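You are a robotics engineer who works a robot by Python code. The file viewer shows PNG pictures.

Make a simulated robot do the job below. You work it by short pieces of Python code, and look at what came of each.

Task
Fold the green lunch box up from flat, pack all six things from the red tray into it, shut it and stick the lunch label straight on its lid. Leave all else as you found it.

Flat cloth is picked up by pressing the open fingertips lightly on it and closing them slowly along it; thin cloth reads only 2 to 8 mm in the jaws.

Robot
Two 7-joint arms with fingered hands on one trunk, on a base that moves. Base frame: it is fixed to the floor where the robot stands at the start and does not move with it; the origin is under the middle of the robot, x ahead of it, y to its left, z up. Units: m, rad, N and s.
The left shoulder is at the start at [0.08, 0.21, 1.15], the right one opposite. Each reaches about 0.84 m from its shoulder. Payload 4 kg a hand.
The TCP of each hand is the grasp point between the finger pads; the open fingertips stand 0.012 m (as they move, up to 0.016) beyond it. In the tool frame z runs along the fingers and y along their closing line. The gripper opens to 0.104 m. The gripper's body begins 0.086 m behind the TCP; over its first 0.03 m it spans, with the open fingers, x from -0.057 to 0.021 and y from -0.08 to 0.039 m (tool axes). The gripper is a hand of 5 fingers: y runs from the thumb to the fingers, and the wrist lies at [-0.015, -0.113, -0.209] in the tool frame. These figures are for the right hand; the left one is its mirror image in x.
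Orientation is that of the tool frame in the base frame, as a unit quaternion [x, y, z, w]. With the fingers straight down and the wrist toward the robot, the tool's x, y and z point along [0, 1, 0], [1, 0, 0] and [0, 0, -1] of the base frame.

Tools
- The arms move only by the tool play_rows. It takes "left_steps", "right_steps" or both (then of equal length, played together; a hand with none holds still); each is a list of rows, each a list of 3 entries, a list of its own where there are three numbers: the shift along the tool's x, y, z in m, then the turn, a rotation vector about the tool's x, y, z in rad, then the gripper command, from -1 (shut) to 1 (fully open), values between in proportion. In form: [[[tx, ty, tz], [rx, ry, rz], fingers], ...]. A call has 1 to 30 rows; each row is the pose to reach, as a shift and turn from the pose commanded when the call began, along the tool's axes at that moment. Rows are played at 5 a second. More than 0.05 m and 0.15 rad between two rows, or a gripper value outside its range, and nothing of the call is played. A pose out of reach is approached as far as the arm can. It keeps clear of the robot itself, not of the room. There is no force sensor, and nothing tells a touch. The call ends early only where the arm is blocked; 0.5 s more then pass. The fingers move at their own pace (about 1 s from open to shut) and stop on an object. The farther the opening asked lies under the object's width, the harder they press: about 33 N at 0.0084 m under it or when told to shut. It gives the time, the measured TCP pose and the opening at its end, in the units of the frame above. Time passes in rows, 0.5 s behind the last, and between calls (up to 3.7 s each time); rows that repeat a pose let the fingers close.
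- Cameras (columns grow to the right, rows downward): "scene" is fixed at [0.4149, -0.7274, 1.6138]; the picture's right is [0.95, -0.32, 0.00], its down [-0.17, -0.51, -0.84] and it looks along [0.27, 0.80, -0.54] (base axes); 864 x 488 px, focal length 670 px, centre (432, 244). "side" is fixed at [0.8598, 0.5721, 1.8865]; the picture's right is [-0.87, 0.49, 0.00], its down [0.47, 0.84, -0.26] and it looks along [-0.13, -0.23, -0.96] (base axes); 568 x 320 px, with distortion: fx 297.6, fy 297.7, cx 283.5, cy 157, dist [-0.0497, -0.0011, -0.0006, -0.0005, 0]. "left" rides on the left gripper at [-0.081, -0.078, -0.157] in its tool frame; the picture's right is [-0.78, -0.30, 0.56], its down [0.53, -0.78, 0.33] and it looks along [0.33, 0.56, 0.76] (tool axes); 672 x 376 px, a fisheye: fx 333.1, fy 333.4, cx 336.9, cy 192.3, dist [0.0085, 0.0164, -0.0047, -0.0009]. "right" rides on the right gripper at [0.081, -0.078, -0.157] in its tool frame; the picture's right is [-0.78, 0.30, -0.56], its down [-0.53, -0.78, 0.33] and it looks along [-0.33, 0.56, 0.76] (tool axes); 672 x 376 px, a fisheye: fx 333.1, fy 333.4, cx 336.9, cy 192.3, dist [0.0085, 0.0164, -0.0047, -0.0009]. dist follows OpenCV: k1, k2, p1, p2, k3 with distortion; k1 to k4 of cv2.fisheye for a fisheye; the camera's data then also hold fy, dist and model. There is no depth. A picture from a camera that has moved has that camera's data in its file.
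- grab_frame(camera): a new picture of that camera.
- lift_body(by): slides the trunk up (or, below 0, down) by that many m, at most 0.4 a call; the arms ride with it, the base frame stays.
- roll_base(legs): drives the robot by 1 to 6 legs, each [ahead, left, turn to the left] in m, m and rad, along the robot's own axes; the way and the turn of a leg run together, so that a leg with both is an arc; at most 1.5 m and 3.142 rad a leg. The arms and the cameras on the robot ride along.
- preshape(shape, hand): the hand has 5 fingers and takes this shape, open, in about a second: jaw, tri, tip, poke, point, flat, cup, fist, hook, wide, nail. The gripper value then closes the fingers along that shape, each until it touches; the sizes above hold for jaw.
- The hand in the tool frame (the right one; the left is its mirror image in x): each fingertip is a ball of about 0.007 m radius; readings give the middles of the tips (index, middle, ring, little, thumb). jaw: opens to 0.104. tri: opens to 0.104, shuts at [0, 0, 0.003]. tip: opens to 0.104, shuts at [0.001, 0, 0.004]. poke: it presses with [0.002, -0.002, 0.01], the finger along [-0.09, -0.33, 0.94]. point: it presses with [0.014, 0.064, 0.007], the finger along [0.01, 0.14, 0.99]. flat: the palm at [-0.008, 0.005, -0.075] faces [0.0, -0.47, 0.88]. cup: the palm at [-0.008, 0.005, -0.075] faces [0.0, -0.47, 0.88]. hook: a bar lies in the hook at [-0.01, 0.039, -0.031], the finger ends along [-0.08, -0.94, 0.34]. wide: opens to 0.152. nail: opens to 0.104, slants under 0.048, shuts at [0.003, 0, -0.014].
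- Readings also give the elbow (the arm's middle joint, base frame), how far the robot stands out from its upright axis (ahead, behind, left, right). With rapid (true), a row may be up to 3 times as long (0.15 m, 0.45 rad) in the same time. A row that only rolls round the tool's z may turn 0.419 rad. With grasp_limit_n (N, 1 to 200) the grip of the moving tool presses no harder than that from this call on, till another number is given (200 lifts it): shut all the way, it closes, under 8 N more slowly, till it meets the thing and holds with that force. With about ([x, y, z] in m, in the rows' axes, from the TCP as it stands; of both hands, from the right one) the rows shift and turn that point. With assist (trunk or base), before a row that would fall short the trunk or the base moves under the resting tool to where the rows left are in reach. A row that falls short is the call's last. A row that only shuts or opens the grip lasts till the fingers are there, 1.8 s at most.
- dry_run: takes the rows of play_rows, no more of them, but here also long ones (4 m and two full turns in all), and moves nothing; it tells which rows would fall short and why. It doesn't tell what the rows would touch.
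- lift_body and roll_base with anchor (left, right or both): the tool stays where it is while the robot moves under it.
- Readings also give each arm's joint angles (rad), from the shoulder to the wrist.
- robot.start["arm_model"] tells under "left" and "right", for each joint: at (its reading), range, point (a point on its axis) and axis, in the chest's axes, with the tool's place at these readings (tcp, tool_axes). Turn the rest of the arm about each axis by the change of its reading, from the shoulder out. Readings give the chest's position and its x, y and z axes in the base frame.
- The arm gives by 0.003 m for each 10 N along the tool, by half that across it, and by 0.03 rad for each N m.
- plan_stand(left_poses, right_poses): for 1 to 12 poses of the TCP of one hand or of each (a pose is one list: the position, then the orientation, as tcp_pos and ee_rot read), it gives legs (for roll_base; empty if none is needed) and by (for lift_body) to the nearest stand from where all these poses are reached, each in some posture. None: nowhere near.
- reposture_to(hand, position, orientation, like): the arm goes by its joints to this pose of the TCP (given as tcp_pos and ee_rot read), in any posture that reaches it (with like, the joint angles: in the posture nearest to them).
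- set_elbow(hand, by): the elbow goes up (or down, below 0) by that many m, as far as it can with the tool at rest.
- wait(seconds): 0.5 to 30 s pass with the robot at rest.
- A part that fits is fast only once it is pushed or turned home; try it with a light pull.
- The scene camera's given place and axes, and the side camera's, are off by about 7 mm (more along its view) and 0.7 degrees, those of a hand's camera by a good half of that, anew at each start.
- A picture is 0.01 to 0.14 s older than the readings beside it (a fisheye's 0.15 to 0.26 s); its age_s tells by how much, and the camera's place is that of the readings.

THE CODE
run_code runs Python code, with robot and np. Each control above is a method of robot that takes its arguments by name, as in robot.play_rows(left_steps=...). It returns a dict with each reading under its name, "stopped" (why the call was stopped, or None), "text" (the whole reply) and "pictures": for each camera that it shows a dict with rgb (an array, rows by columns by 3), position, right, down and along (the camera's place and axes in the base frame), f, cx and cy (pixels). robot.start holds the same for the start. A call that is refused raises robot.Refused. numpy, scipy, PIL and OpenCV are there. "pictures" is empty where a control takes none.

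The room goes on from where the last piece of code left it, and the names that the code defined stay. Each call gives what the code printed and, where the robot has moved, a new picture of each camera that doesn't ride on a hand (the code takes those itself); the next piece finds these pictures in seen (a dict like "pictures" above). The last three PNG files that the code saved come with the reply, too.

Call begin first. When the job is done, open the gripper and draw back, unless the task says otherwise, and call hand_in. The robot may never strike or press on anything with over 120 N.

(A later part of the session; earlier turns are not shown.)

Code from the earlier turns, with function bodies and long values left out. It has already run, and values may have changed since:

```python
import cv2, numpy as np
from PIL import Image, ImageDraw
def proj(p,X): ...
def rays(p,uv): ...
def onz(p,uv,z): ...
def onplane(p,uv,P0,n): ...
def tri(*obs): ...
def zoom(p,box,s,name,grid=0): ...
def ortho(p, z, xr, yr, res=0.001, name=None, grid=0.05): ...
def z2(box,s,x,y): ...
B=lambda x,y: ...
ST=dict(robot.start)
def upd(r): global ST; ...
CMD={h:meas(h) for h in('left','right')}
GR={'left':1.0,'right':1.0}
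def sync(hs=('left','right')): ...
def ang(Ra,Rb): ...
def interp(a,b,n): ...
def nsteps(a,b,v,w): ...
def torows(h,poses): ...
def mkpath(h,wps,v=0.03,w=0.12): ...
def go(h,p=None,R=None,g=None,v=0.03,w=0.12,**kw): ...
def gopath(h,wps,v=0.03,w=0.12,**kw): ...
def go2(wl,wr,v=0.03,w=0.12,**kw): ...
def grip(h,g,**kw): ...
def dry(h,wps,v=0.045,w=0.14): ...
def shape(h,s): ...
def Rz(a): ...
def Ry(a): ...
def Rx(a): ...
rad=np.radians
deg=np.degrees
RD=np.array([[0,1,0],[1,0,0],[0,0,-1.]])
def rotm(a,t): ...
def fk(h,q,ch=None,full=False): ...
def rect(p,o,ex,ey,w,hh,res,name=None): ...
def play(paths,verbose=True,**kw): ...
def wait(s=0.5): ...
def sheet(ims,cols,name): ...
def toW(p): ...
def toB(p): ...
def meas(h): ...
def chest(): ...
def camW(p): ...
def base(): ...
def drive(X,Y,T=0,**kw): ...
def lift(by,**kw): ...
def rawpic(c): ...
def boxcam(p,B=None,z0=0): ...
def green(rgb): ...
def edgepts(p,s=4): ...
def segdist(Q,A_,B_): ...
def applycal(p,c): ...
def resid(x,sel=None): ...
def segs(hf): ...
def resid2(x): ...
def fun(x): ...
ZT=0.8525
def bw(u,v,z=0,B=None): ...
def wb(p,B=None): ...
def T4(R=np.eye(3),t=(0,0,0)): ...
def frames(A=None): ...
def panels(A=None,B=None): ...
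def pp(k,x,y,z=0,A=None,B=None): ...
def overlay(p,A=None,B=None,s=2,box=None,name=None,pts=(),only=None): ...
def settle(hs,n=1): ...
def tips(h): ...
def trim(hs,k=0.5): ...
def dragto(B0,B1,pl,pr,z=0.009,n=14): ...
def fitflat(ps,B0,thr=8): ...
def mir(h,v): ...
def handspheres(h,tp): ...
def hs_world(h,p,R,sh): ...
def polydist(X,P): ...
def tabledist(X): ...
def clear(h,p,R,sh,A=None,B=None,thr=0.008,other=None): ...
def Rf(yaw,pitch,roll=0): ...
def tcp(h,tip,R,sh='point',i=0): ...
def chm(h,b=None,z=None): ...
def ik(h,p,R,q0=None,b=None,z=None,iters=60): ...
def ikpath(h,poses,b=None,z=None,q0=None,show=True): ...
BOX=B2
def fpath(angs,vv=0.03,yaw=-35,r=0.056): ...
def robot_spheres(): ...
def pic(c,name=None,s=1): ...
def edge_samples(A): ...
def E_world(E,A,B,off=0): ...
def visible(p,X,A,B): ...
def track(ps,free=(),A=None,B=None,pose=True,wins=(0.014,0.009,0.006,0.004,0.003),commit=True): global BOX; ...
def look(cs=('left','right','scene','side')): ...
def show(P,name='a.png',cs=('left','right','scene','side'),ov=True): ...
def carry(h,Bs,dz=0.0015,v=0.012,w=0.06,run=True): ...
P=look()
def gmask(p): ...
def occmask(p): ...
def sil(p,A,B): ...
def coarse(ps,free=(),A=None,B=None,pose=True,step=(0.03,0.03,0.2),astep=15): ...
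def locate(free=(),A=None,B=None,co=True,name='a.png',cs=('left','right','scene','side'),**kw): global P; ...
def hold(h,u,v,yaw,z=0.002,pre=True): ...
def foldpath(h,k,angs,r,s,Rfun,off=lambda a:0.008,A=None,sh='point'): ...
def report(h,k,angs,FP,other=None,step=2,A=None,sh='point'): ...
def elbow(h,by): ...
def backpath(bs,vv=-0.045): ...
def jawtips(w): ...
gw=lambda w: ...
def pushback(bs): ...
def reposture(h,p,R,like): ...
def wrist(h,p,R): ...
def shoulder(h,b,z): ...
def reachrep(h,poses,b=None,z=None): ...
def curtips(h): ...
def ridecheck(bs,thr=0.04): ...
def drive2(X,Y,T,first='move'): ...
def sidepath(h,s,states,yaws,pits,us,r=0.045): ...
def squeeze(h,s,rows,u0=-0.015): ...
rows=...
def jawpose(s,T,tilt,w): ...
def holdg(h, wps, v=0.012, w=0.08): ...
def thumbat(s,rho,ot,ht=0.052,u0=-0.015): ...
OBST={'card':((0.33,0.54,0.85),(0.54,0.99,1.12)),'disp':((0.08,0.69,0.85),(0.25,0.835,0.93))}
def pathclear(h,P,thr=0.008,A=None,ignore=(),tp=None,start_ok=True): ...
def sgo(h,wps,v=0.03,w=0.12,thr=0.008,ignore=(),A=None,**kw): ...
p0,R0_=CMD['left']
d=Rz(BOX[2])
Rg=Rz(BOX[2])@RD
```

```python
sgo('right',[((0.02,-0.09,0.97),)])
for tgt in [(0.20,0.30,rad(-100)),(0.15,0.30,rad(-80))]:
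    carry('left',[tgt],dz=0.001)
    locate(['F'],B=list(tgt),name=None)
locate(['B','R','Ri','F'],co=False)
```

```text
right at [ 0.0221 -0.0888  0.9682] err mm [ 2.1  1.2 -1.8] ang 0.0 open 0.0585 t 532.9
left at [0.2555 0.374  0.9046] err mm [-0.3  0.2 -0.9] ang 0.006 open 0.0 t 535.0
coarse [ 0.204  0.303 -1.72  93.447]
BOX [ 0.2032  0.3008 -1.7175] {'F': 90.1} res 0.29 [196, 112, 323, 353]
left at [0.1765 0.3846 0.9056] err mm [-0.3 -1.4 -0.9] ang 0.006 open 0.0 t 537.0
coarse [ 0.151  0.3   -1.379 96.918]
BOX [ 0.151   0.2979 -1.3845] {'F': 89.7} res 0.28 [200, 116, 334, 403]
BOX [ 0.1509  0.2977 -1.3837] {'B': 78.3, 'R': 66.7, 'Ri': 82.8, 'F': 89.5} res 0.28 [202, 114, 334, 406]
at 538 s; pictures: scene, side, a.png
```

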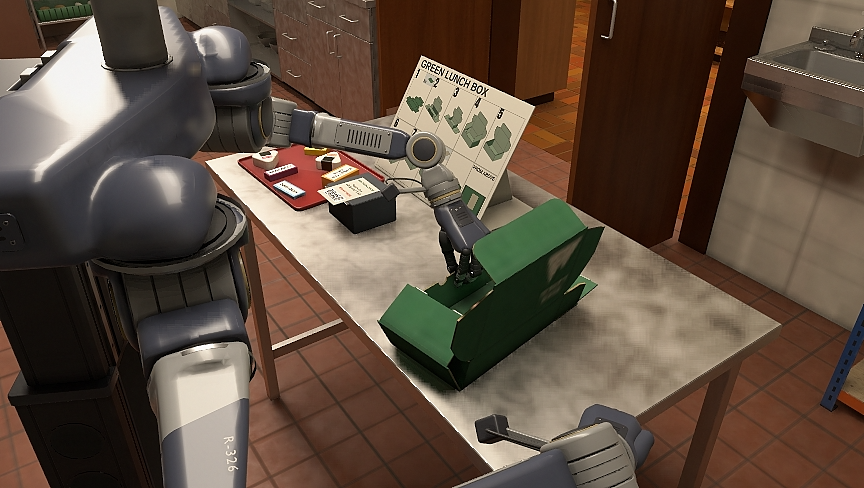

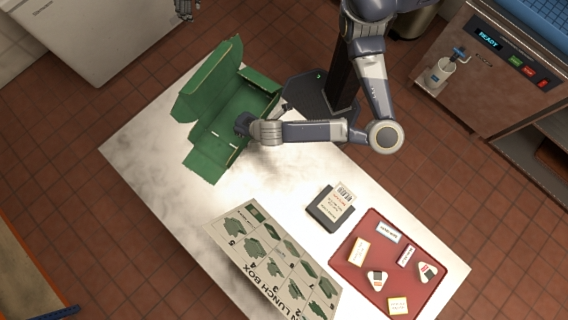

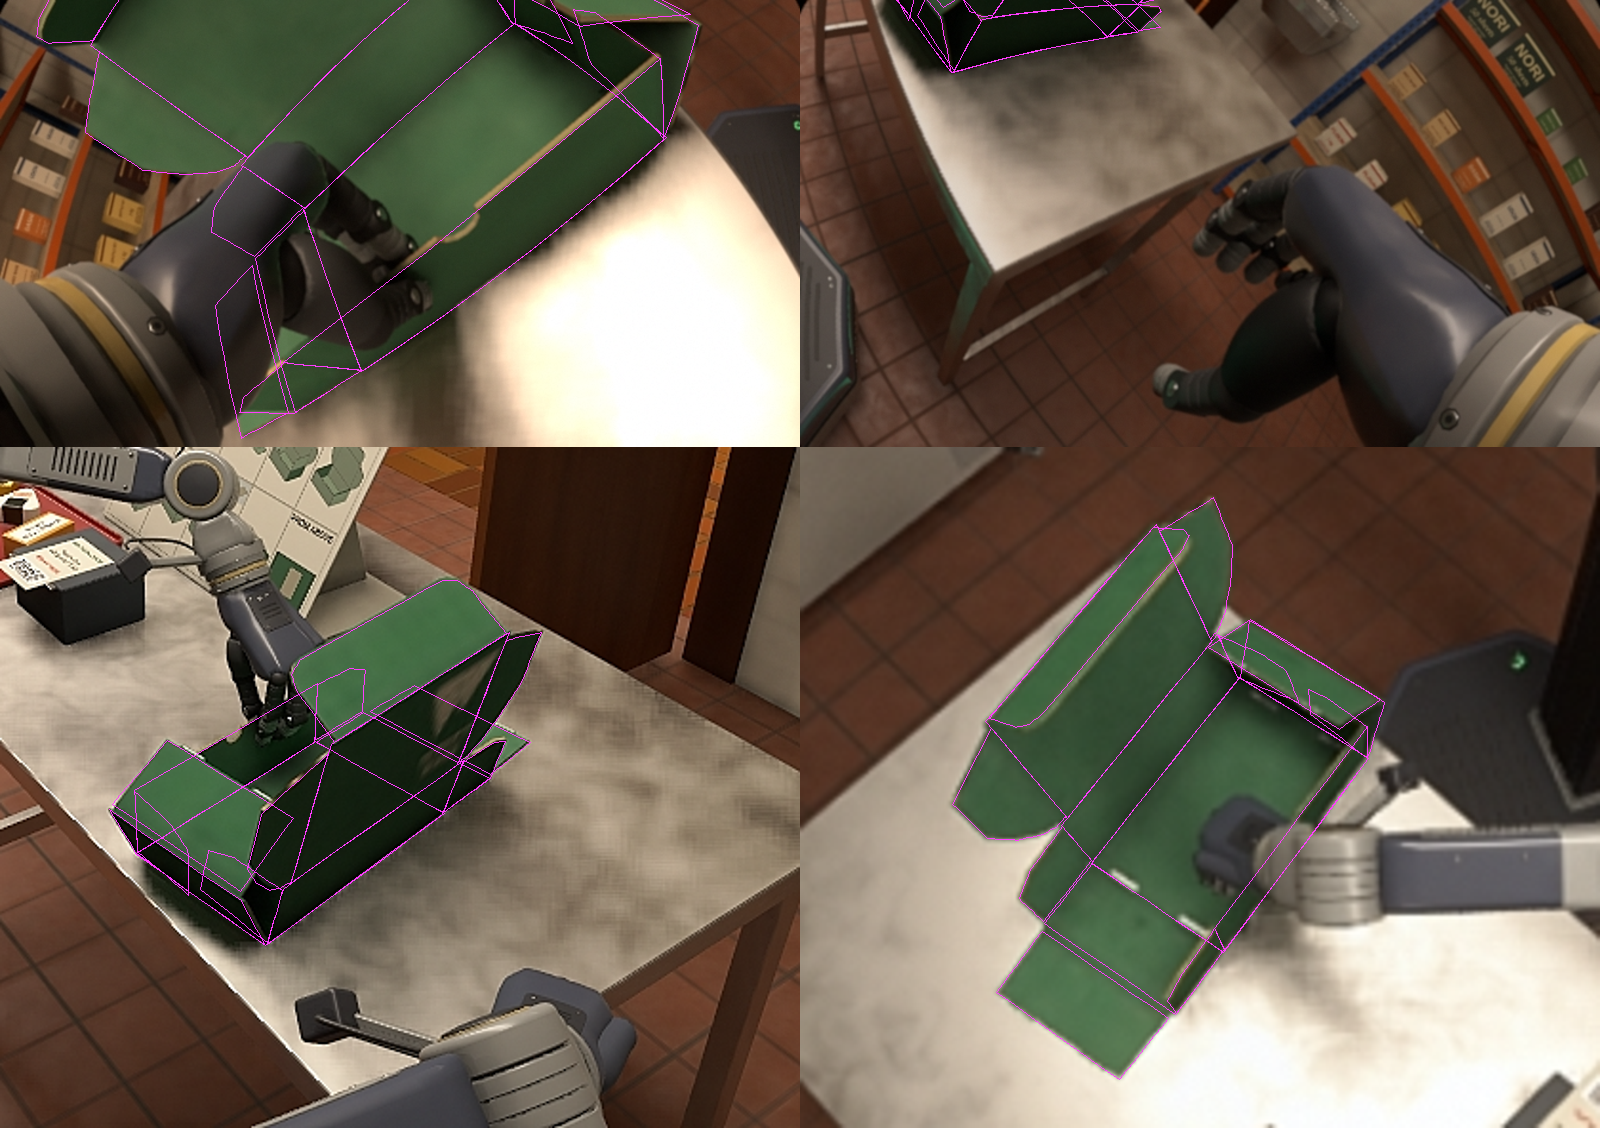

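```python
grip('left',-0.3); sgo('left',[(CMD['left'][0]+[0,0,0.11],)],thr=0.003)
sgo('left',[((0.13,0.47,1.03),Rz(rad(-60))@RD)])
drive2(-0.47,0.36,rad(-10))
locate(['B','R','Ri','F'],co=False,name=None); hd=deg(BOX[2])
Rg=Rz(rad(hd+8))@RD; reachrep('left',[(bw(-0.008,0.035,0.01),Rg)])
sgo('left',[(bw(-0.03,0.035,0.13),Rg,gw(0.075)),(bw(-0.008,0.035,0.10),),(bw(-0.006,0.035,0.03),)],thr=0.006)
trim('left'); go('left',bw(-0.006,0.035,0.002),v=0.009); print(np.array([wb(t) for t in tips('left')]).round(3).tolist())
locate(['B','R','Ri','F'],co=False,name=None)
SQ,AA=squeeze('right','R',rows)
ap=[jawpose('R',thumbat('R',67,0.06)+[0,0,0.03],45,0.09),jawpose('R',thumbat('R',67,0.02)+[0,0,0.005],47,0.09),jawpose('R',thumbat('R',78,0.009),43,0.09),jawpose('R',thumbat('R',90,0.009),36,0.082)]
far=jawpose('R',thumbat('R',67,0.06)+Rz(BOX[2])@[0,-0.07,0.03],30,0.09)
v1=(bw(0.2,-0.27,0.12),Rz(rad(15))@far[1],far[2])
reachrep('right',[v1,far]+ap+SQ); print(pathclear('right',mkpath('right',[v1,far,ap[0]],0.012,0.08),0.02))
dry('right',[v1,far]+ap+SQ[3:]);
```

```text
left at [0.177  0.3843 0.9055] err mm [ 0.1 -1.6 -1. ] ang 0.005 open 0.0362 t 539.4
left at [0.1776 0.3852 1.0159] err mm [ 0.8 -0.7 -0.6] ang 0.004 open 0.0363 t 540.7
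left at [0.1295 0.4696 1.0274] err mm [-0.5 -0.4 -2.6] ang 0.006 open 0.0363 t 541.9
ride: clear
base [-0.4686  0.3572 -0.1785] None
BOX [ 0.1503  0.2985 -1.382 ] {'B': 78.5, 'R': 66.8, 'Ri': 81.7, 'F': 88.2} res 0.39 [227, 298, 274, 438]
left shoulder-wrist 0.56..0.56 wrist ahead 0.61..0.61 left 0.18..0.18 z 1.07..1.07
left at [0.1861 0.311  0.8842] err mm [2.5 0.1 1.7] ang 0.008 open 0.0736 t 550.1
left at [0.1845 0.3115 0.8645] err mm [ 0.9  0.5 10. ] ang 0.008 open 0.0728 t 552.3
[[0.038, 0.036, 0.008], [0.035, 0.053, 0.009], [0.034, 0.07, 0.012], [0.033, 0.084, 0.026], [-0.051, 0.031, 0.008]]
BOX [ 0.1509  0.299  -1.3852] {'B': 78.3, 'R': 66.1, 'Ri': 82.1, 'F': 92.3} res 0.36 [142, 274, 265, 334]
right shoulder-wrist 0.27..0.41 wrist ahead 0.22..0.42 left -0.36..-0.02 z 0.92..1.11
{'DR': (0.012, 'f2t', 16)}
every row is in reach
right fingertips at the last pose, as now bent (base frame): [[0.685, 0.097, 0.887], [0.693, 0.082, 0.887], [0.701, 0.067, 0.891], [0.707, 0.054, 0.902], [0.622, 0.059, 0.894]]
at 553 s; pictures: scene, side
```

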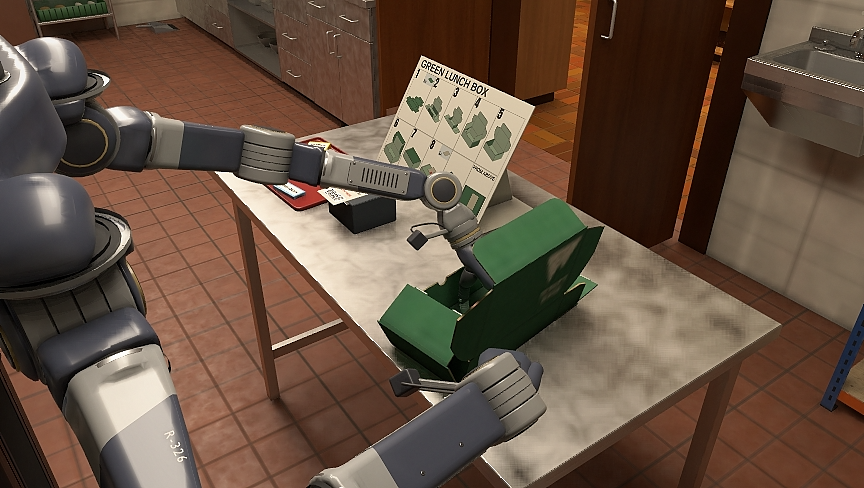

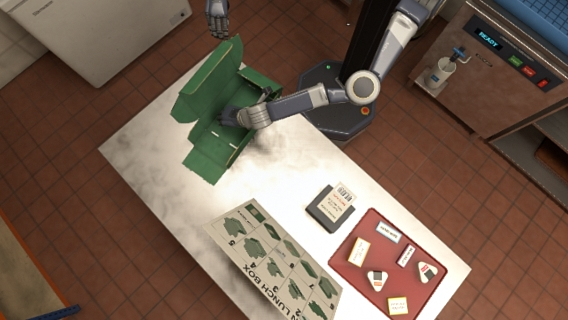

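```python
v1=(bw(0.2,-0.265,0.11),Rz(rad(15))@far[1],gw(0.035)); v2=(far[0]+[0,0,-0.005],far[1],gw(0.035))
print(pathclear('right',mkpath('right',[v1,v2,ap[0]],0.012,0.08),0.035))
sgo('right',[v1,v2,ap[0]],thr=0.018); print(ST['right_joint angles']); trim('right')
locate(['R','Ri'],co=False,name=None)
SQ,AA=squeeze('right','R',rows)
ap=[jawpose('R',thumbat('R',67,0.02)+[0,0,0.005],48,0.09),jawpose('R',thumbat('R',78,0.009),43,0.09),jawpose('R',thumbat('R',90,0.009),36,0.082)]
holdg('right',ap+SQ[3:5])
locate(['R','Ri','B'],{'R':90,'Ri':90,'FR':90,'BR':90},co=False); print(np.array([wb(t) for t in tips('right')]).round(3).tolist(),ST['right_joint angles'])
```

```text
{'DR': (0.027, 'f2m', 17), 'R': (0.028, 'f1t', 27), 'Ri': (0.022, 'f1t', 30)}
right at [-0.0125  0.2842  0.9469] err mm [-0.9  0.5  0. ] ang 0.003 open 0.091 t 556.4
[1.527, 0.349, -2.391, 1.869, -1.014, -0.572, 1.276]
BOX [ 0.1516  0.2978 -1.3829] {'R': 66.5, 'Ri': 80.0} res 0.29 [147, 206, 284, 327]
right at [0.047  0.2961 0.9287] err mm [-2.   2.6  0.7] ang 0.006 open 0.0771 t 560.3
BOX [ 0.1509  0.2977 -1.3797] {'R': 82.0, 'Ri': 88.8, 'B': 79.7} res 0.32 [99, 246, 260, 285]
[[-0.024, -0.065, 0.092], [-0.007, -0.062, 0.095], [0.01, -0.07, 0.094], [0.024, -0.075, 0.106], [-0.019, -0.137, 0.052]] [0.606, 0.319, -1.375, 1.726, -0.318, -0.768, 0.686]
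at 561 s; pictures: scene, side, a.png
```

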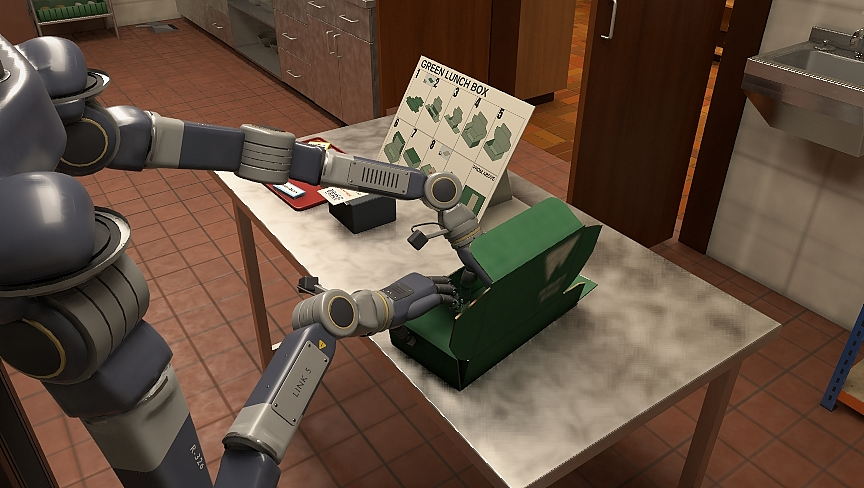

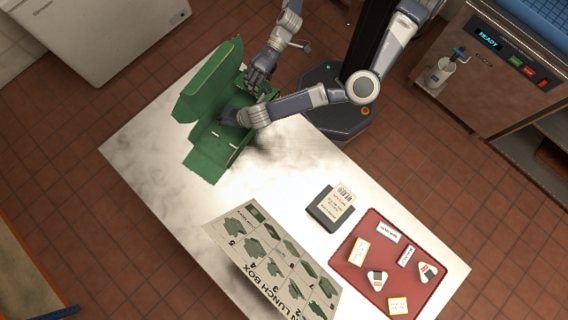

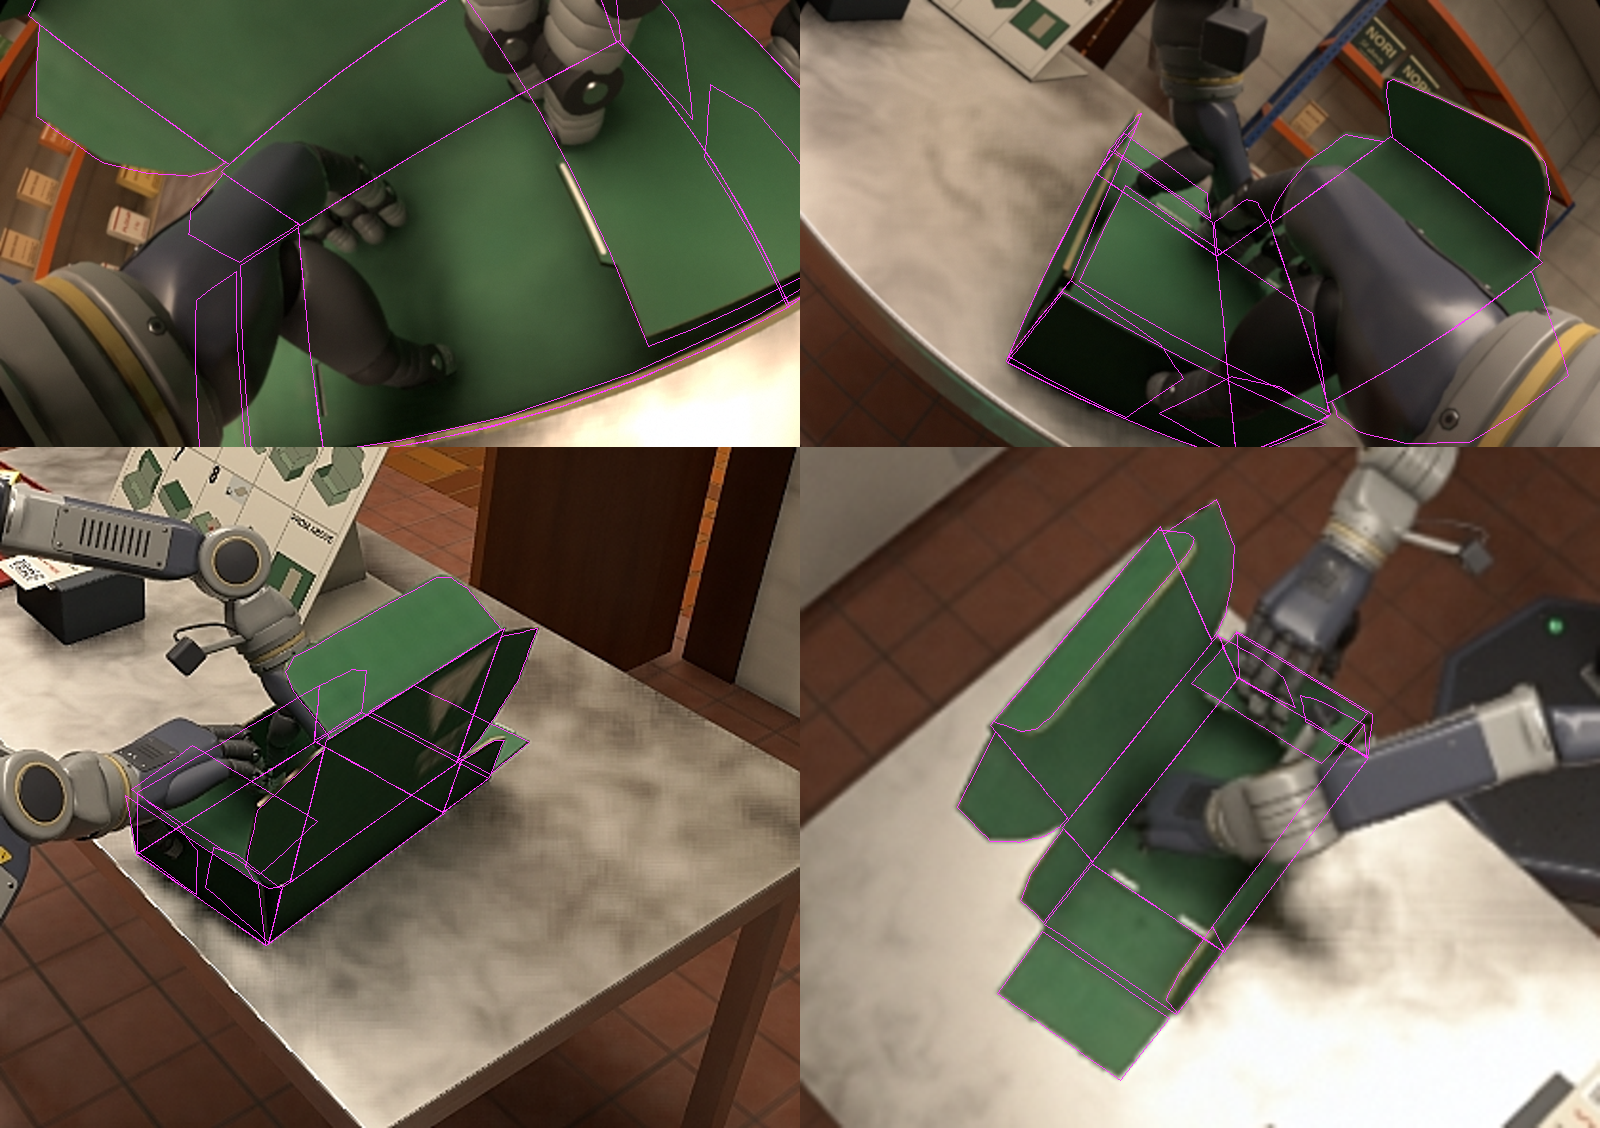

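```python
def st(h): print('  open',ST[h+'_opening'],'tips',np.array([wb(t) for t in tips(h)]).round(3).tolist(),'err',((meas(h)[0]-CMD[h][0])*1000).round(1))
wait(1); st('right')
grip('right',gw(0.052),verbose=False); st('right'); wait(1); st('right')
locate(['R','Ri','B'],co=False)
```

```text
open 0.071 tips [[-0.023, -0.066, 0.094], [-0.007, -0.063, 0.095], [0.01, -0.071, 0.095], [0.024, -0.075, 0.107], [-0.017, -0.138, 0.054]] err [-2.5  1.5  1.9]
  open 0.0685 tips [[-0.022, -0.065, 0.092], [-0.006, -0.063, 0.093], [0.012, -0.072, 0.093], [0.025, -0.075, 0.105], [-0.017, -0.138, 0.053]] err [-2.4  0.7 -0.1]
  open 0.0629 tips [[-0.022, -0.066, 0.09], [-0.006, -0.064, 0.091], [0.012, -0.072, 0.091], [0.025, -0.076, 0.103], [-0.018, -0.137, 0.052]] err [-2.8  0.9 -1.4]
BOX [ 0.1561  0.2998 -1.3827] {'R': 75.6, 'Ri': 96.3, 'B': 81.0} res 0.42 [95, 244, 256, 287]
at 564 s; pictures: scene, side, a.png
```

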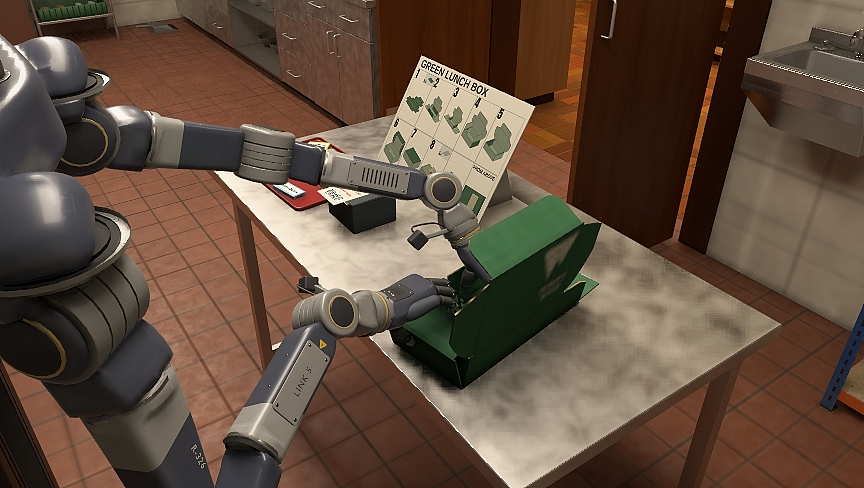

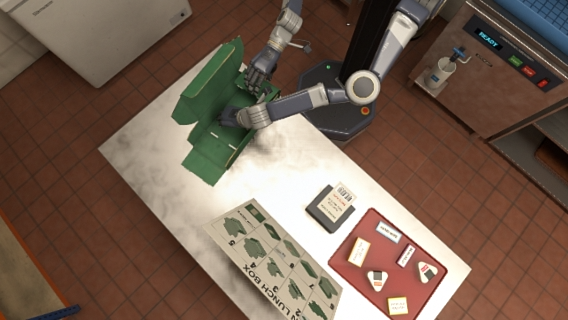

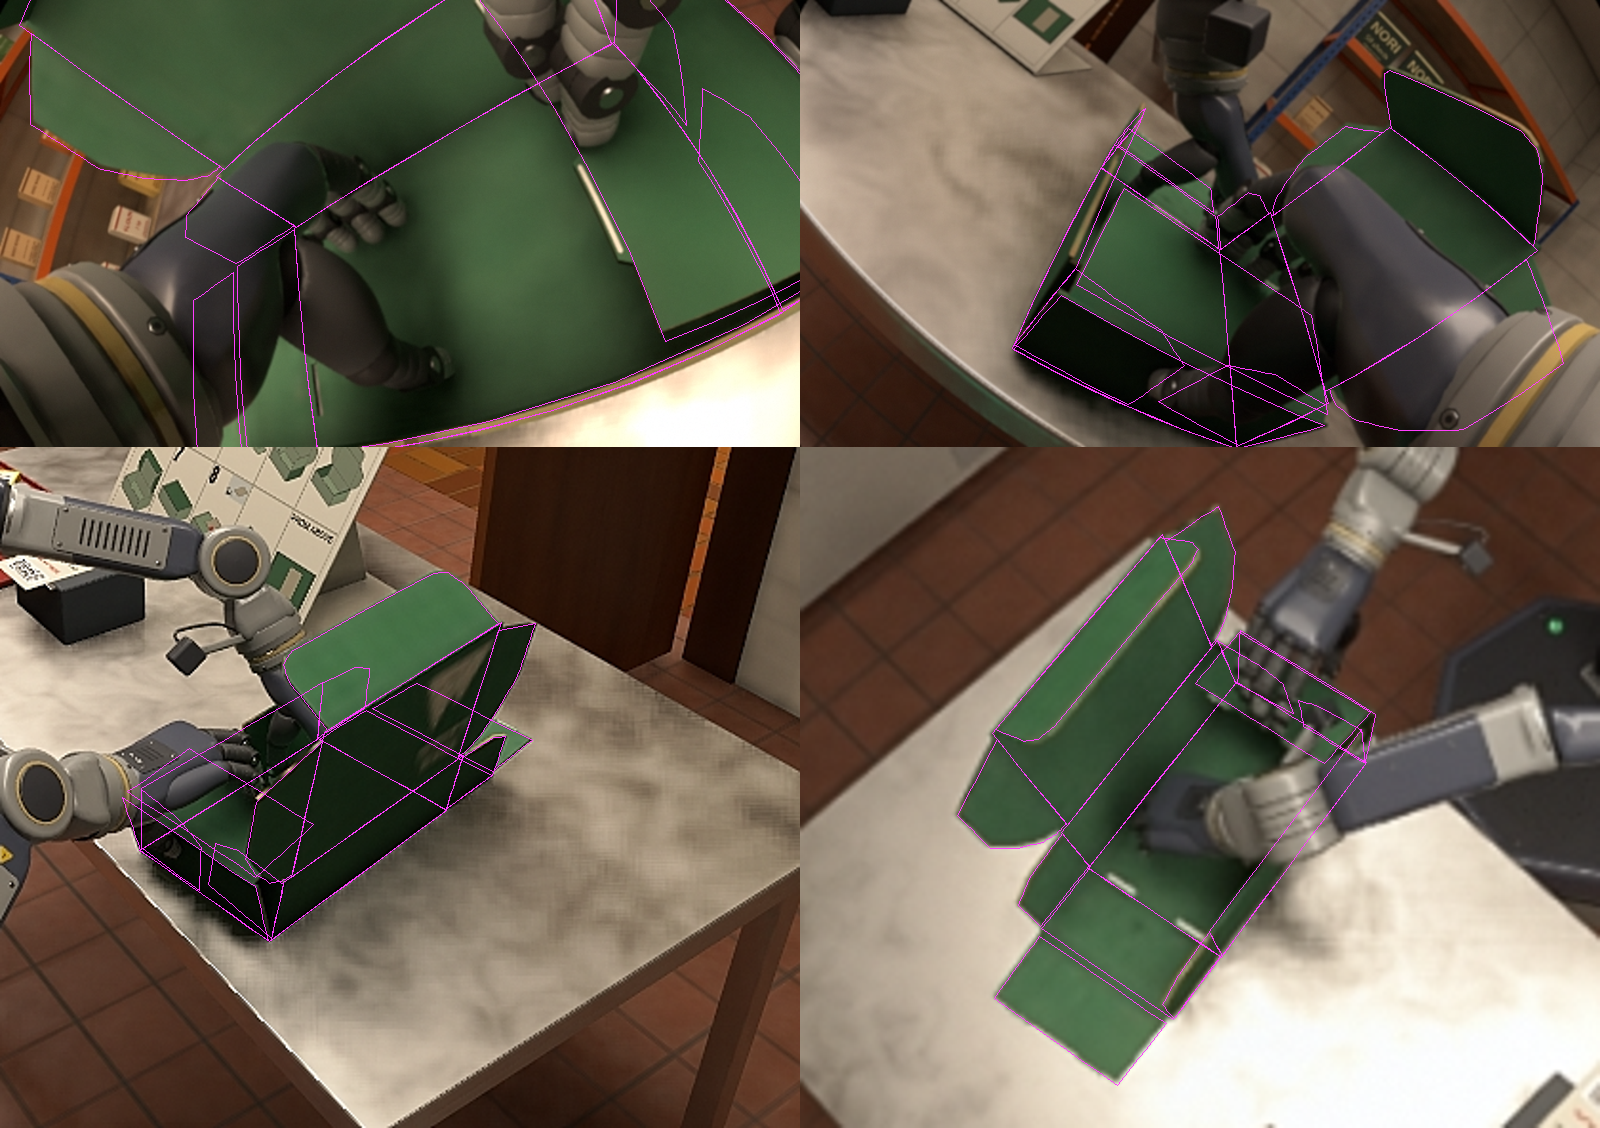

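```python
T0=tips('right')[4]
grip('right',gw(0.088),verbose=False)
holdg('right',[jawpose('R',thumbat('R',72,0.014,0.054),50,0.088)])
locate(['R','Ri','B'],{'R':68,'Ri':83},co=False,name=None)
holdg('right',[jawpose('R',thumbat('R',68,0.014,0.058),64,0.088)]); 
holdg('right',[jawpose('R',thumbat('R',68,0.014,0.058),66,0.050)]); wait(1); st('right')
holdg('right',[jawpose('R',thumbat('R',78,0.009,0.058),55,0.050),jawpose('R',thumbat('R',90,0.008,0.058),43,0.050)])
locate(['R','Ri','B'],{'R':89,'Ri':84},co=False); st('right')
```

```text
right at [0.0339 0.2929 0.9417] err mm [-0.1  1.1 -0.1] ang 0.003 open 0.0885 t 567.9
BOX [ 0.1559  0.2997 -1.3835] {'R': 65.6, 'Ri': 90.6, 'B': 80.9} res 0.4 [116, 188, 268, 309]
right at [0.0163 0.29   0.9487] err mm [-2.   1.2 -0.7] ang 0.003 open 0.0894 t 569.8
right at [0.0028 0.2887 0.9376] err mm [-4.6  1.9  4.2] ang 0.005 open 0.0839 t 570.7
  open 0.0822 tips [[-0.024, -0.128, 0.128], [-0.006, -0.132, 0.123], [0.01, -0.132, 0.129], [0.025, -0.146, 0.142], [-0.018, -0.168, 0.043]] err [-4.9  1.9  3.8]
right at [0.0381 0.2951 0.9399] err mm [-7.3  1.1  2.9] ang 0.021 open 0.0808 t 573.4
BOX [ 0.1597  0.3013 -1.39  ] {'R': 70.7, 'Ri': 82.6, 'B': 80.8} res 0.38 [92, 223, 264, 290]
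  open 0.08 tips [[-0.022, -0.081, 0.118], [-0.005, -0.086, 0.113], [0.011, -0.085, 0.119], [0.027, -0.091, 0.137], [-0.016, -0.149, 0.056]] err [-7.1  1.2  3.1]
at 574 s; pictures: scene, side, a.png
```

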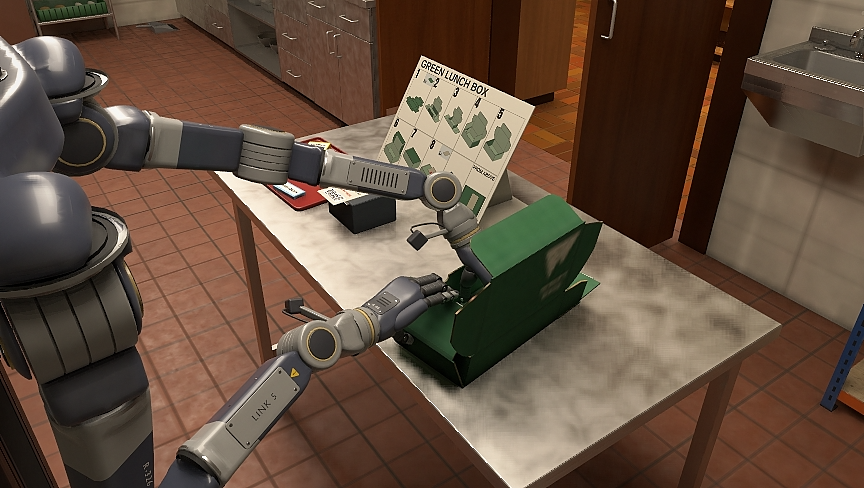

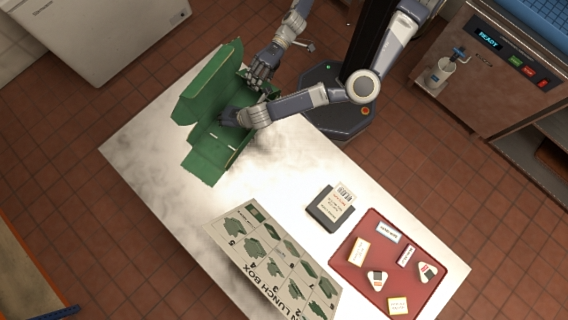

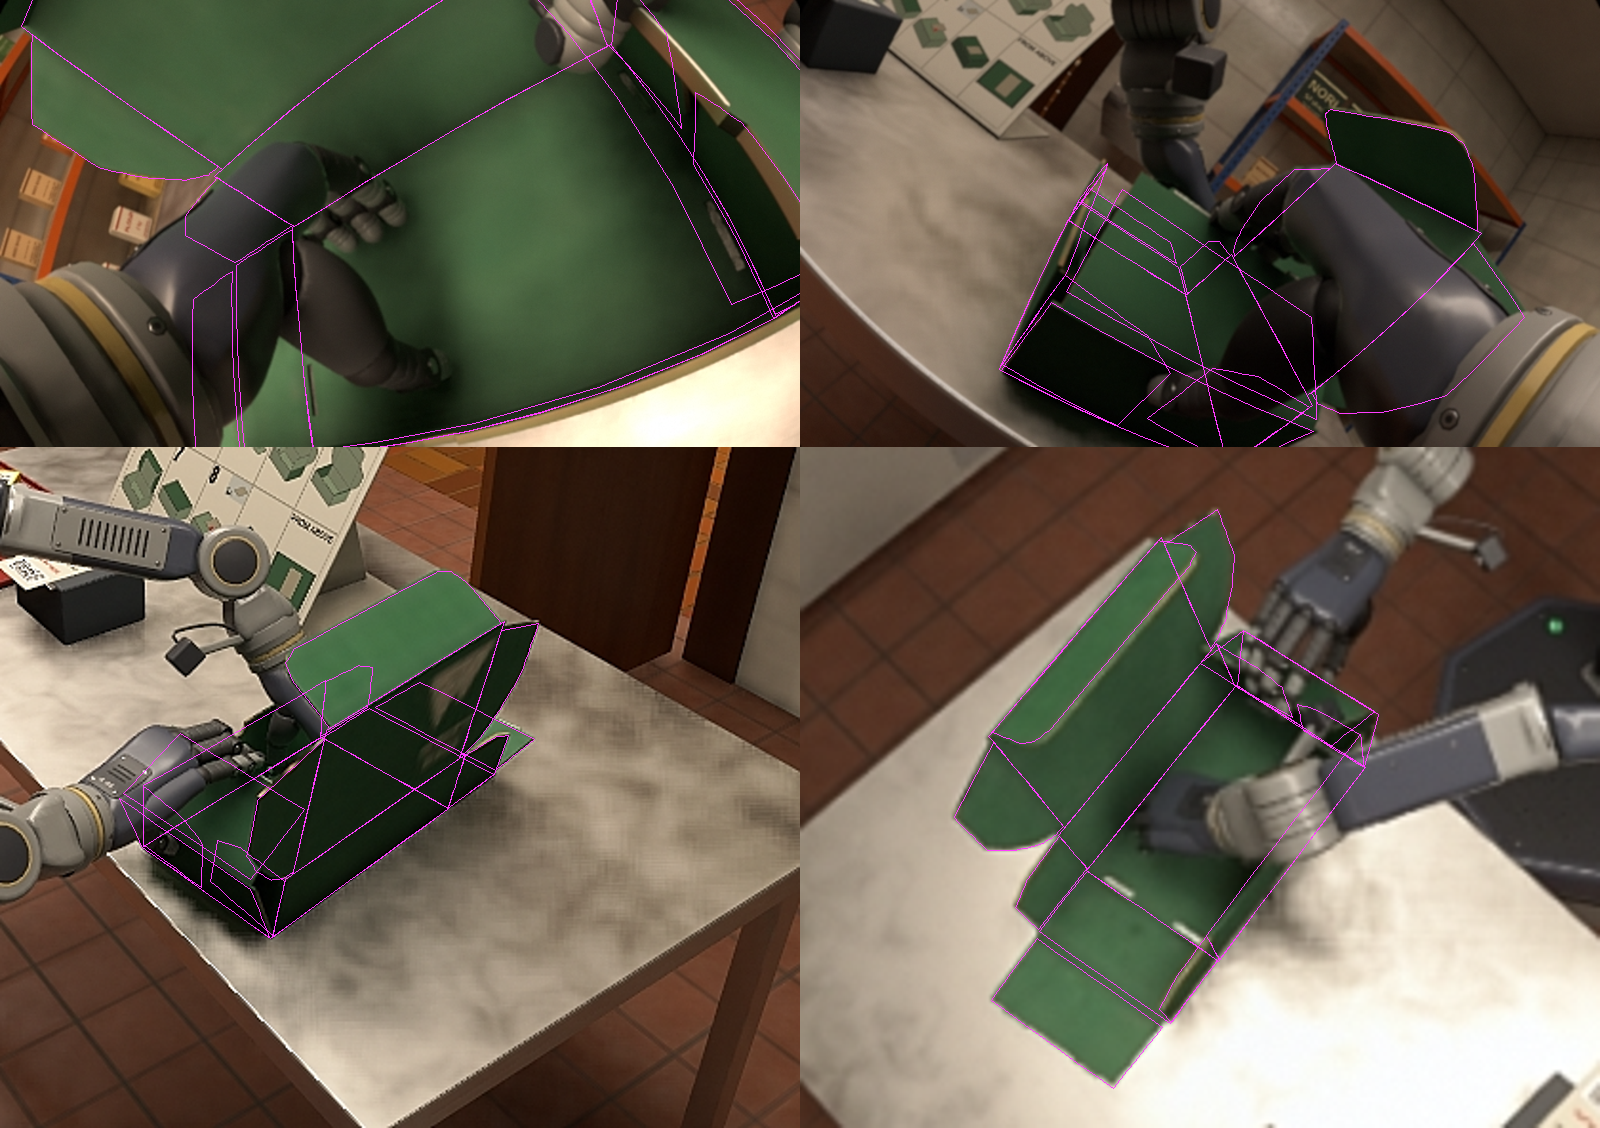

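```python
print(ST['right_joint angles'])
a=Image.fromarray(P['left']['rgb']).crop((380,0,672,220)).resize((876,660),Image.BICUBIC)
b=Image.fromarray(P['scene']['rgb']).crop((370,250,516,360)).resize((876,660),Image.BICUBIC)
grip('right',1.0,verbose=False); wait(1); st('right')
locate(['R','Ri'],{'R':72,'Ri':60},co=False,name=None)
c=overlay(P['left'],s=3,box=(380,0,672,220),pts=tips('right')); d=overlay(P['scene'],s=6,box=(370,250,516,360),pts=tips('right'))
sheet([a,b,c,d],2,'a.png')
```

```text
[1.3, 0.084, -1.923, 1.723, -0.625, -0.412, 0.716]
  open 0.0966 tips [[-0.021, -0.07, 0.12], [-0.005, -0.067, 0.123], [0.012, -0.07, 0.126], [0.028, -0.084, 0.137], [-0.014, -0.156, 0.044]] err [0.6 1.9 1. ]
BOX [ 0.1592  0.3004 -1.3893] {'R': 66.8, 'Ri': 71.8} res 0.32 [137, 217, 259, 288]
at 581 s; pictures: scene, side, a.png
```

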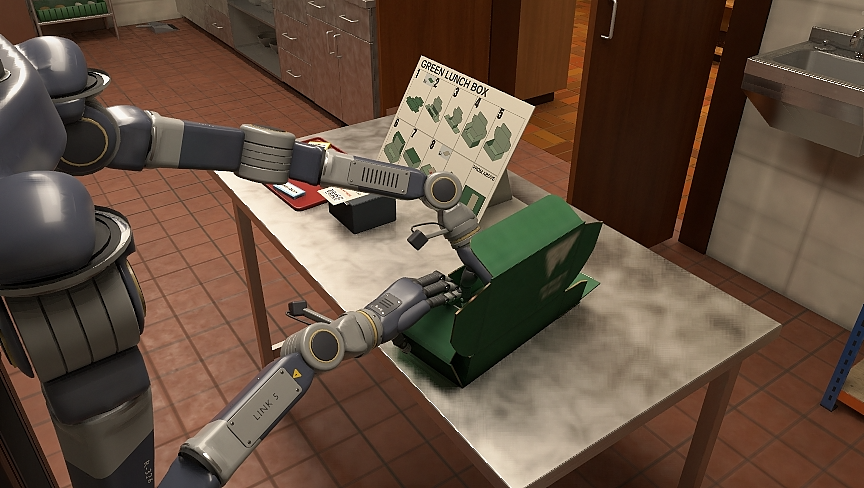

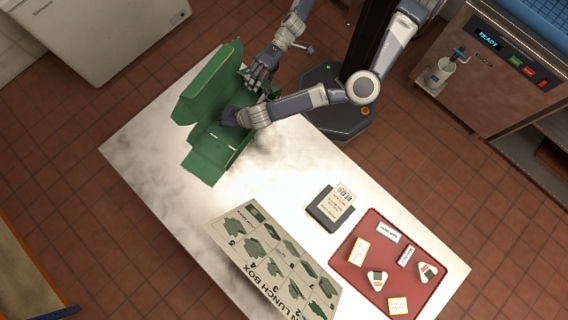

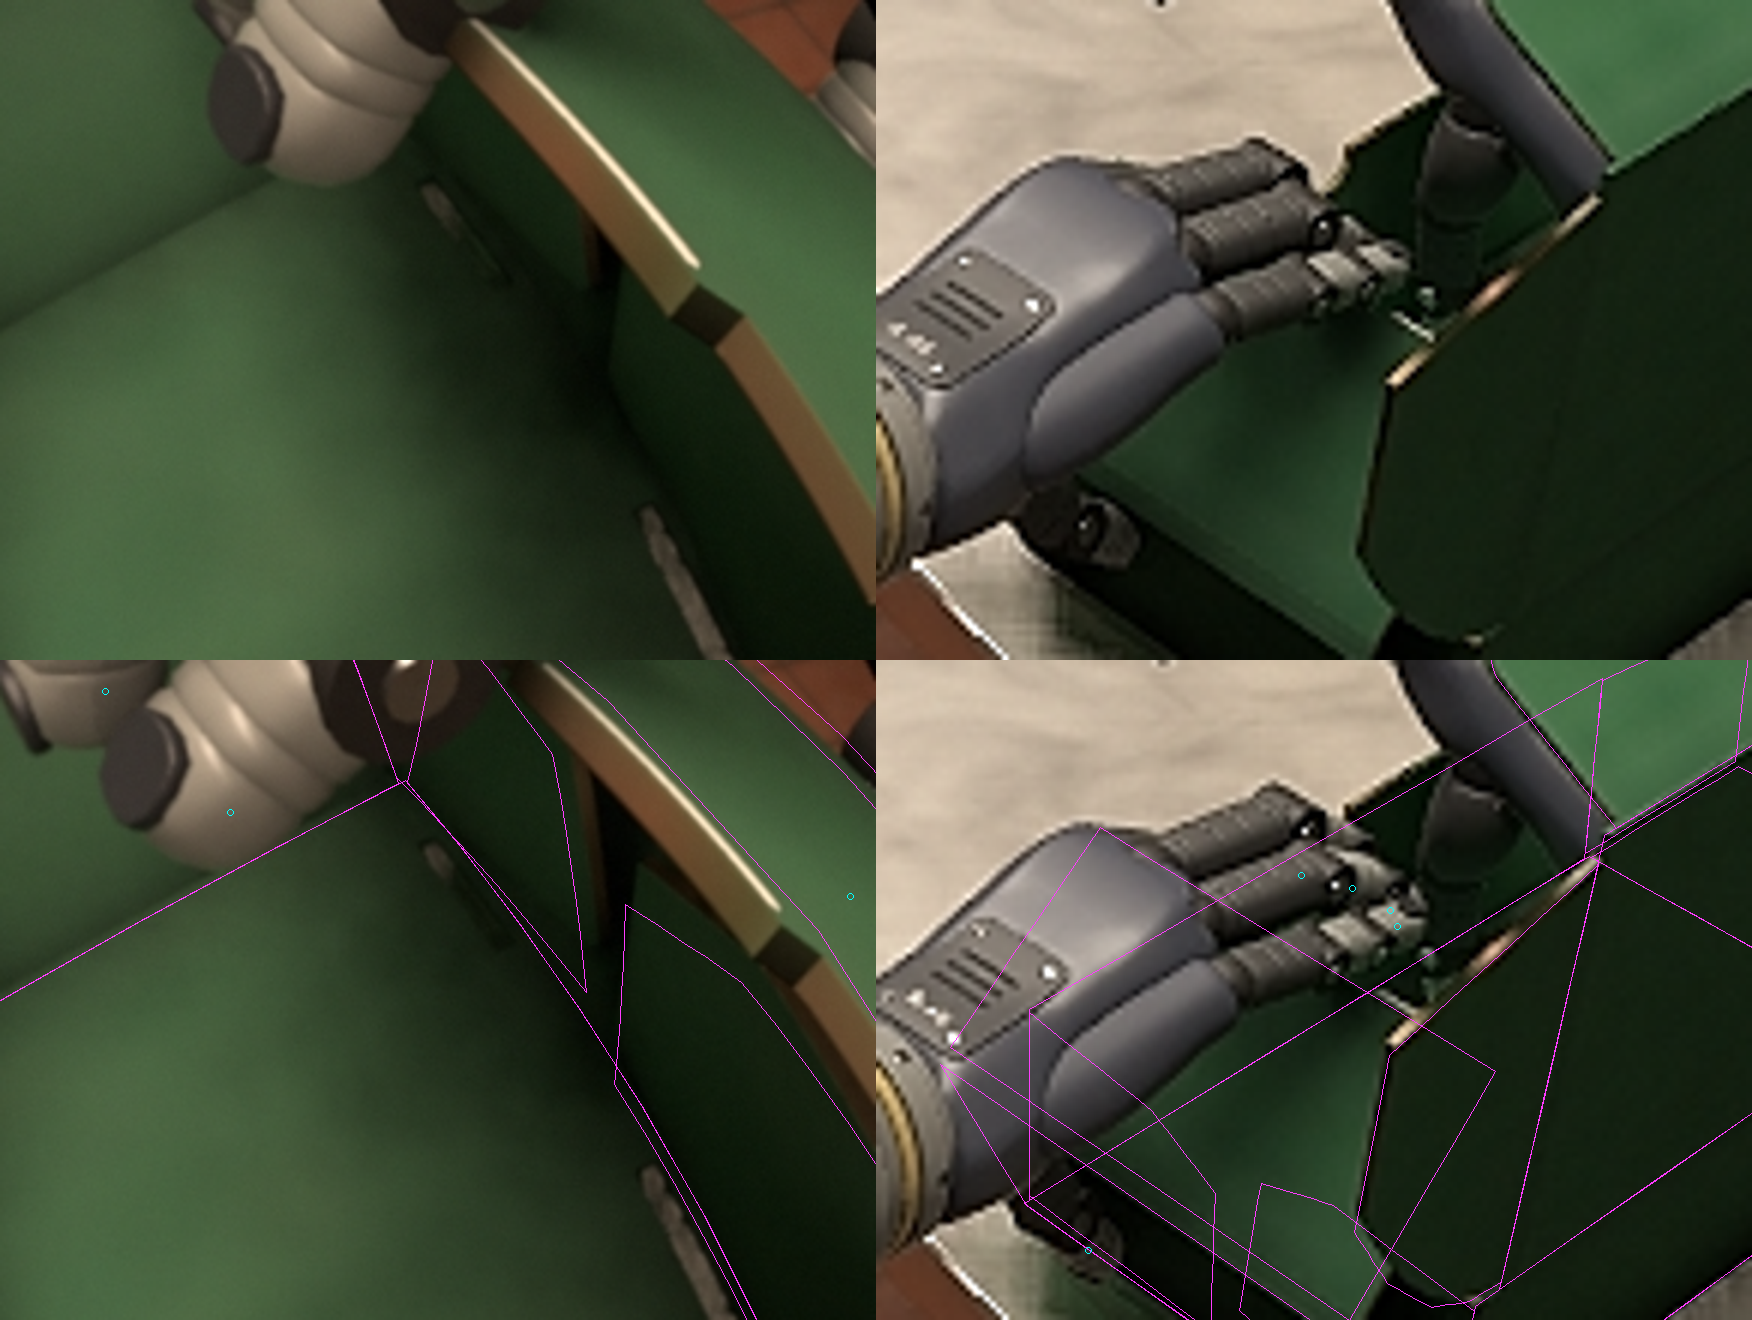

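```python
p0,R0_=CMD['right']
sgo('right',[(p0+Rz(BOX[2])@[0,-0.012,0.012],),(p0+Rz(BOX[2])@[0,-0.085,0.025],)],v=0.015,thr=0.001)
grip('right',gw(0.05)); wait(1); st('right')
TJ=curtips('right'); print(TJ)
def jawpose2(h,s,T,tilt,tp):
    sg=1 if s=='R' else -1; y=Rz(BOX[2])@np.array([0,sg*np.cos(rad(tilt)),np.sin(rad(tilt))]); xx=Rz(BOX[2])@np.array([-sg,0,0.]); R=np.c_[xx,y,np.cross(xx,y)]
    return (T-R@mir(h,tp[4]),R,GR[h])
def contactphi(h,s,pose,tp,rho):
    S,N=hs_world(h,pose[0],pose[1],tp); k=np.char.startswith(N,'f')
    for phi in range(50,182,2):
        d=polydist(S[k,:3],panels({s:rho,s+'i':phi})[s+'i'])-S[k,3]
        F=T4(Rz(BOX[2]),(BOX[0],BOX[1],ZT))@frames({s:rho,s+'i':phi})[s+'i']; loc=(S[k,:3]-F[:3,3])@F[:3,:3]
        if d.min()>=0 and (loc[(loc[:,0]<0.08)&(loc[:,0]>0.005),2]<0).all(): return phi,round(float(loc[d.argmin(),0]),3),str(N[k][d.argmin()])
seq=[(67,0.03,0.058,62),(67,0.011,0.058,66),(78,0.009,0.058,55),(90,0.009,0.058,42),(90,0.009,0.057,32),(90,0.009,0.056,22),(90,0.009,0.054,12),(90,0.009,0.052,2),(90,0.009,0.050,-6)]
for rho,ot,ht,tilt in seq:
    po=jawpose2('right','R',thumbat('R',rho,ot,ht),tilt,TJ); c=contactphi('right','R',po,TJ,rho); print(rho,tilt,c,clear('right',po[0],po[1],TJ,{'R':rho,'Ri':max(c[0],72),'FR':90,'BR':90},other=('left',*meas('left'),curtips('left')),thr=0.006))
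```

```text
right at [-0.04    0.2803  0.9628] err mm [-1.8  1.6  0.8] ang 0.005 open 0.0966 t 585.2
right at [-0.0398  0.2803  0.9625] err mm [-1.6  1.7  0.5] ang 0.002 open 0.0491 t 586.7
  open 0.0493 tips [[-0.022, -0.173, 0.13], [-0.005, -0.173, 0.128], [0.01, -0.175, 0.133], [0.027, -0.182, 0.142], [-0.017, -0.221, 0.086]] err [-1.6  1.7  0.5]
[[ 0.0059  0.0325  0.0036]
 [-0.0109  0.0318  0.0049]
 [-0.0264  0.0333 -0.0004]
 [-0.0432  0.0346 -0.0119]
 [ 0.0007 -0.0322  0.0031]]
67 62 (66, 0.023, 'f1t') Ri:f1t 3
67 66 (70, 0.038, 'f1t') R:tht 3 | Ri:f1t 1
78 55 (72, 0.04, 'f1t') R:tht 1 | Ri:f1t 1
90 42 (74, 0.04, 'f1t') FR:tht 3 | R:tht 1 | Ri:f1t 1
90 32 (88, 0.042, 'f1t') FR:tht 3 | R:tht 1 | Ri:f1t 1
90 22 (102, 0.045, 'f1t') FR:tht 3 | R:tht 1 | Ri:f1t 1
90 12 (114, 0.049, 'f1t') FR:tht 3 | R:tht 1 | Ri:f1t 0
90 2 (126, 0.054, 'f1t') FR:tht 3 | R:tht 1 | Ri:f1t 1
90 -6 (134, 0.059, 'f1t') FR:tht 3 | R:tht 1 | Ri:f1t 0
at 588 s; pictures: scene, side
```

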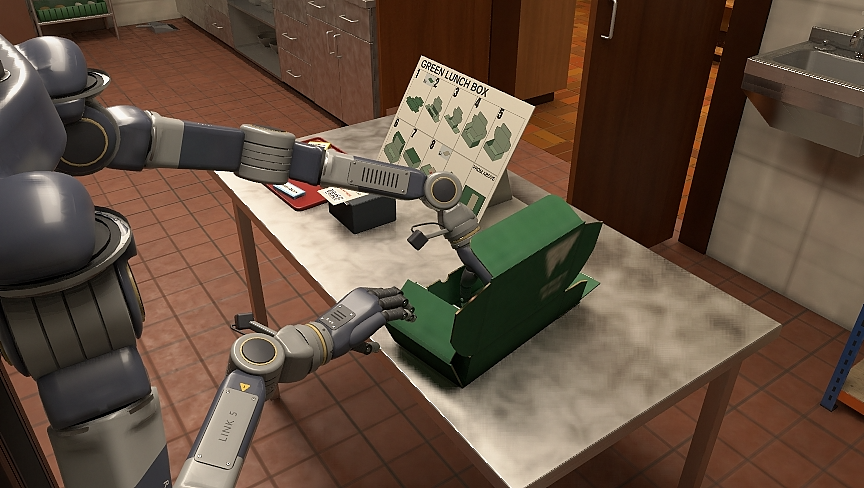

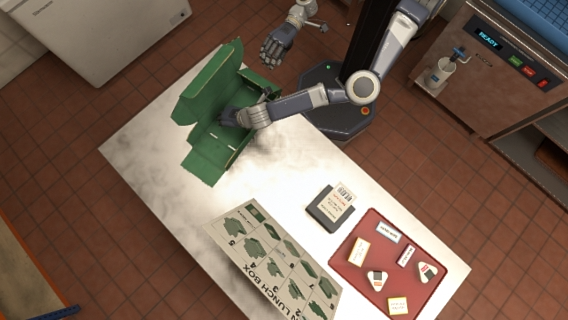

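```python
go('left',CMD['left'][0]+[0,0,-0.004],v=0.004)
trim('right'); locate(['R','Ri'],co=False,name=None)
PS_=[jawpose2('right','R',thumbat('R',rho,ot,ht),tilt,TJ) for rho,ot,ht,tilt in seq]
gopath('right',PS_[:4],v=0.01,w=0.08)
locate(['R','Ri','B'],{'R':89,'Ri':75},co=False,name=None); st('right')
gopath('right',PS_[4:6],v=0.008,w=0.05)
locate(['R','Ri','B'],{'R':89,'Ri':100},co=False); st('right')
```

```text
left at [0.1873 0.3113 0.8643] err mm [ 3.8  0.3 13.8] ang 0.01 open 0.0727 t 588.1
BOX [ 0.159   0.3009 -1.3886] {'R': 66.8, 'Ri': 72.8} res 0.4 [145, 213, 302, 328]
right at [0.0493 0.2958 0.9364] err mm [0.2 0.6 2.1] ang 0.004 open 0.0508 t 592.9
BOX [ 0.1588  0.3008 -1.39  ] {'R': 87.6, 'Ri': 71.4, 'B': 80.9} res 0.33 [104, 223, 261, 278]
  open 0.0499 tips [[-0.021, -0.082, 0.103], [-0.004, -0.082, 0.102], [0.012, -0.084, 0.107], [0.028, -0.091, 0.116], [-0.015, -0.131, 0.059]] err [0.3 0.5 2.2]
right at [0.0554 0.2969 0.9242] err mm [-0.4  0.4  0.8] ang 0.009 open 0.0494 t 595.5
BOX [ 0.1587  0.3008 -1.3873] {'R': 89.5, 'Ri': 94.3, 'B': 82.8} res 0.4 [112, 259, 280, 272]
  open 0.0497 tips [[-0.021, -0.071, 0.081], [-0.004, -0.071, 0.079], [0.012, -0.072, 0.085], [0.028, -0.075, 0.096], [-0.015, -0.131, 0.057]] err [-0.4  0.2  0.6]
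at 596 s; pictures: scene, side, a.png
```

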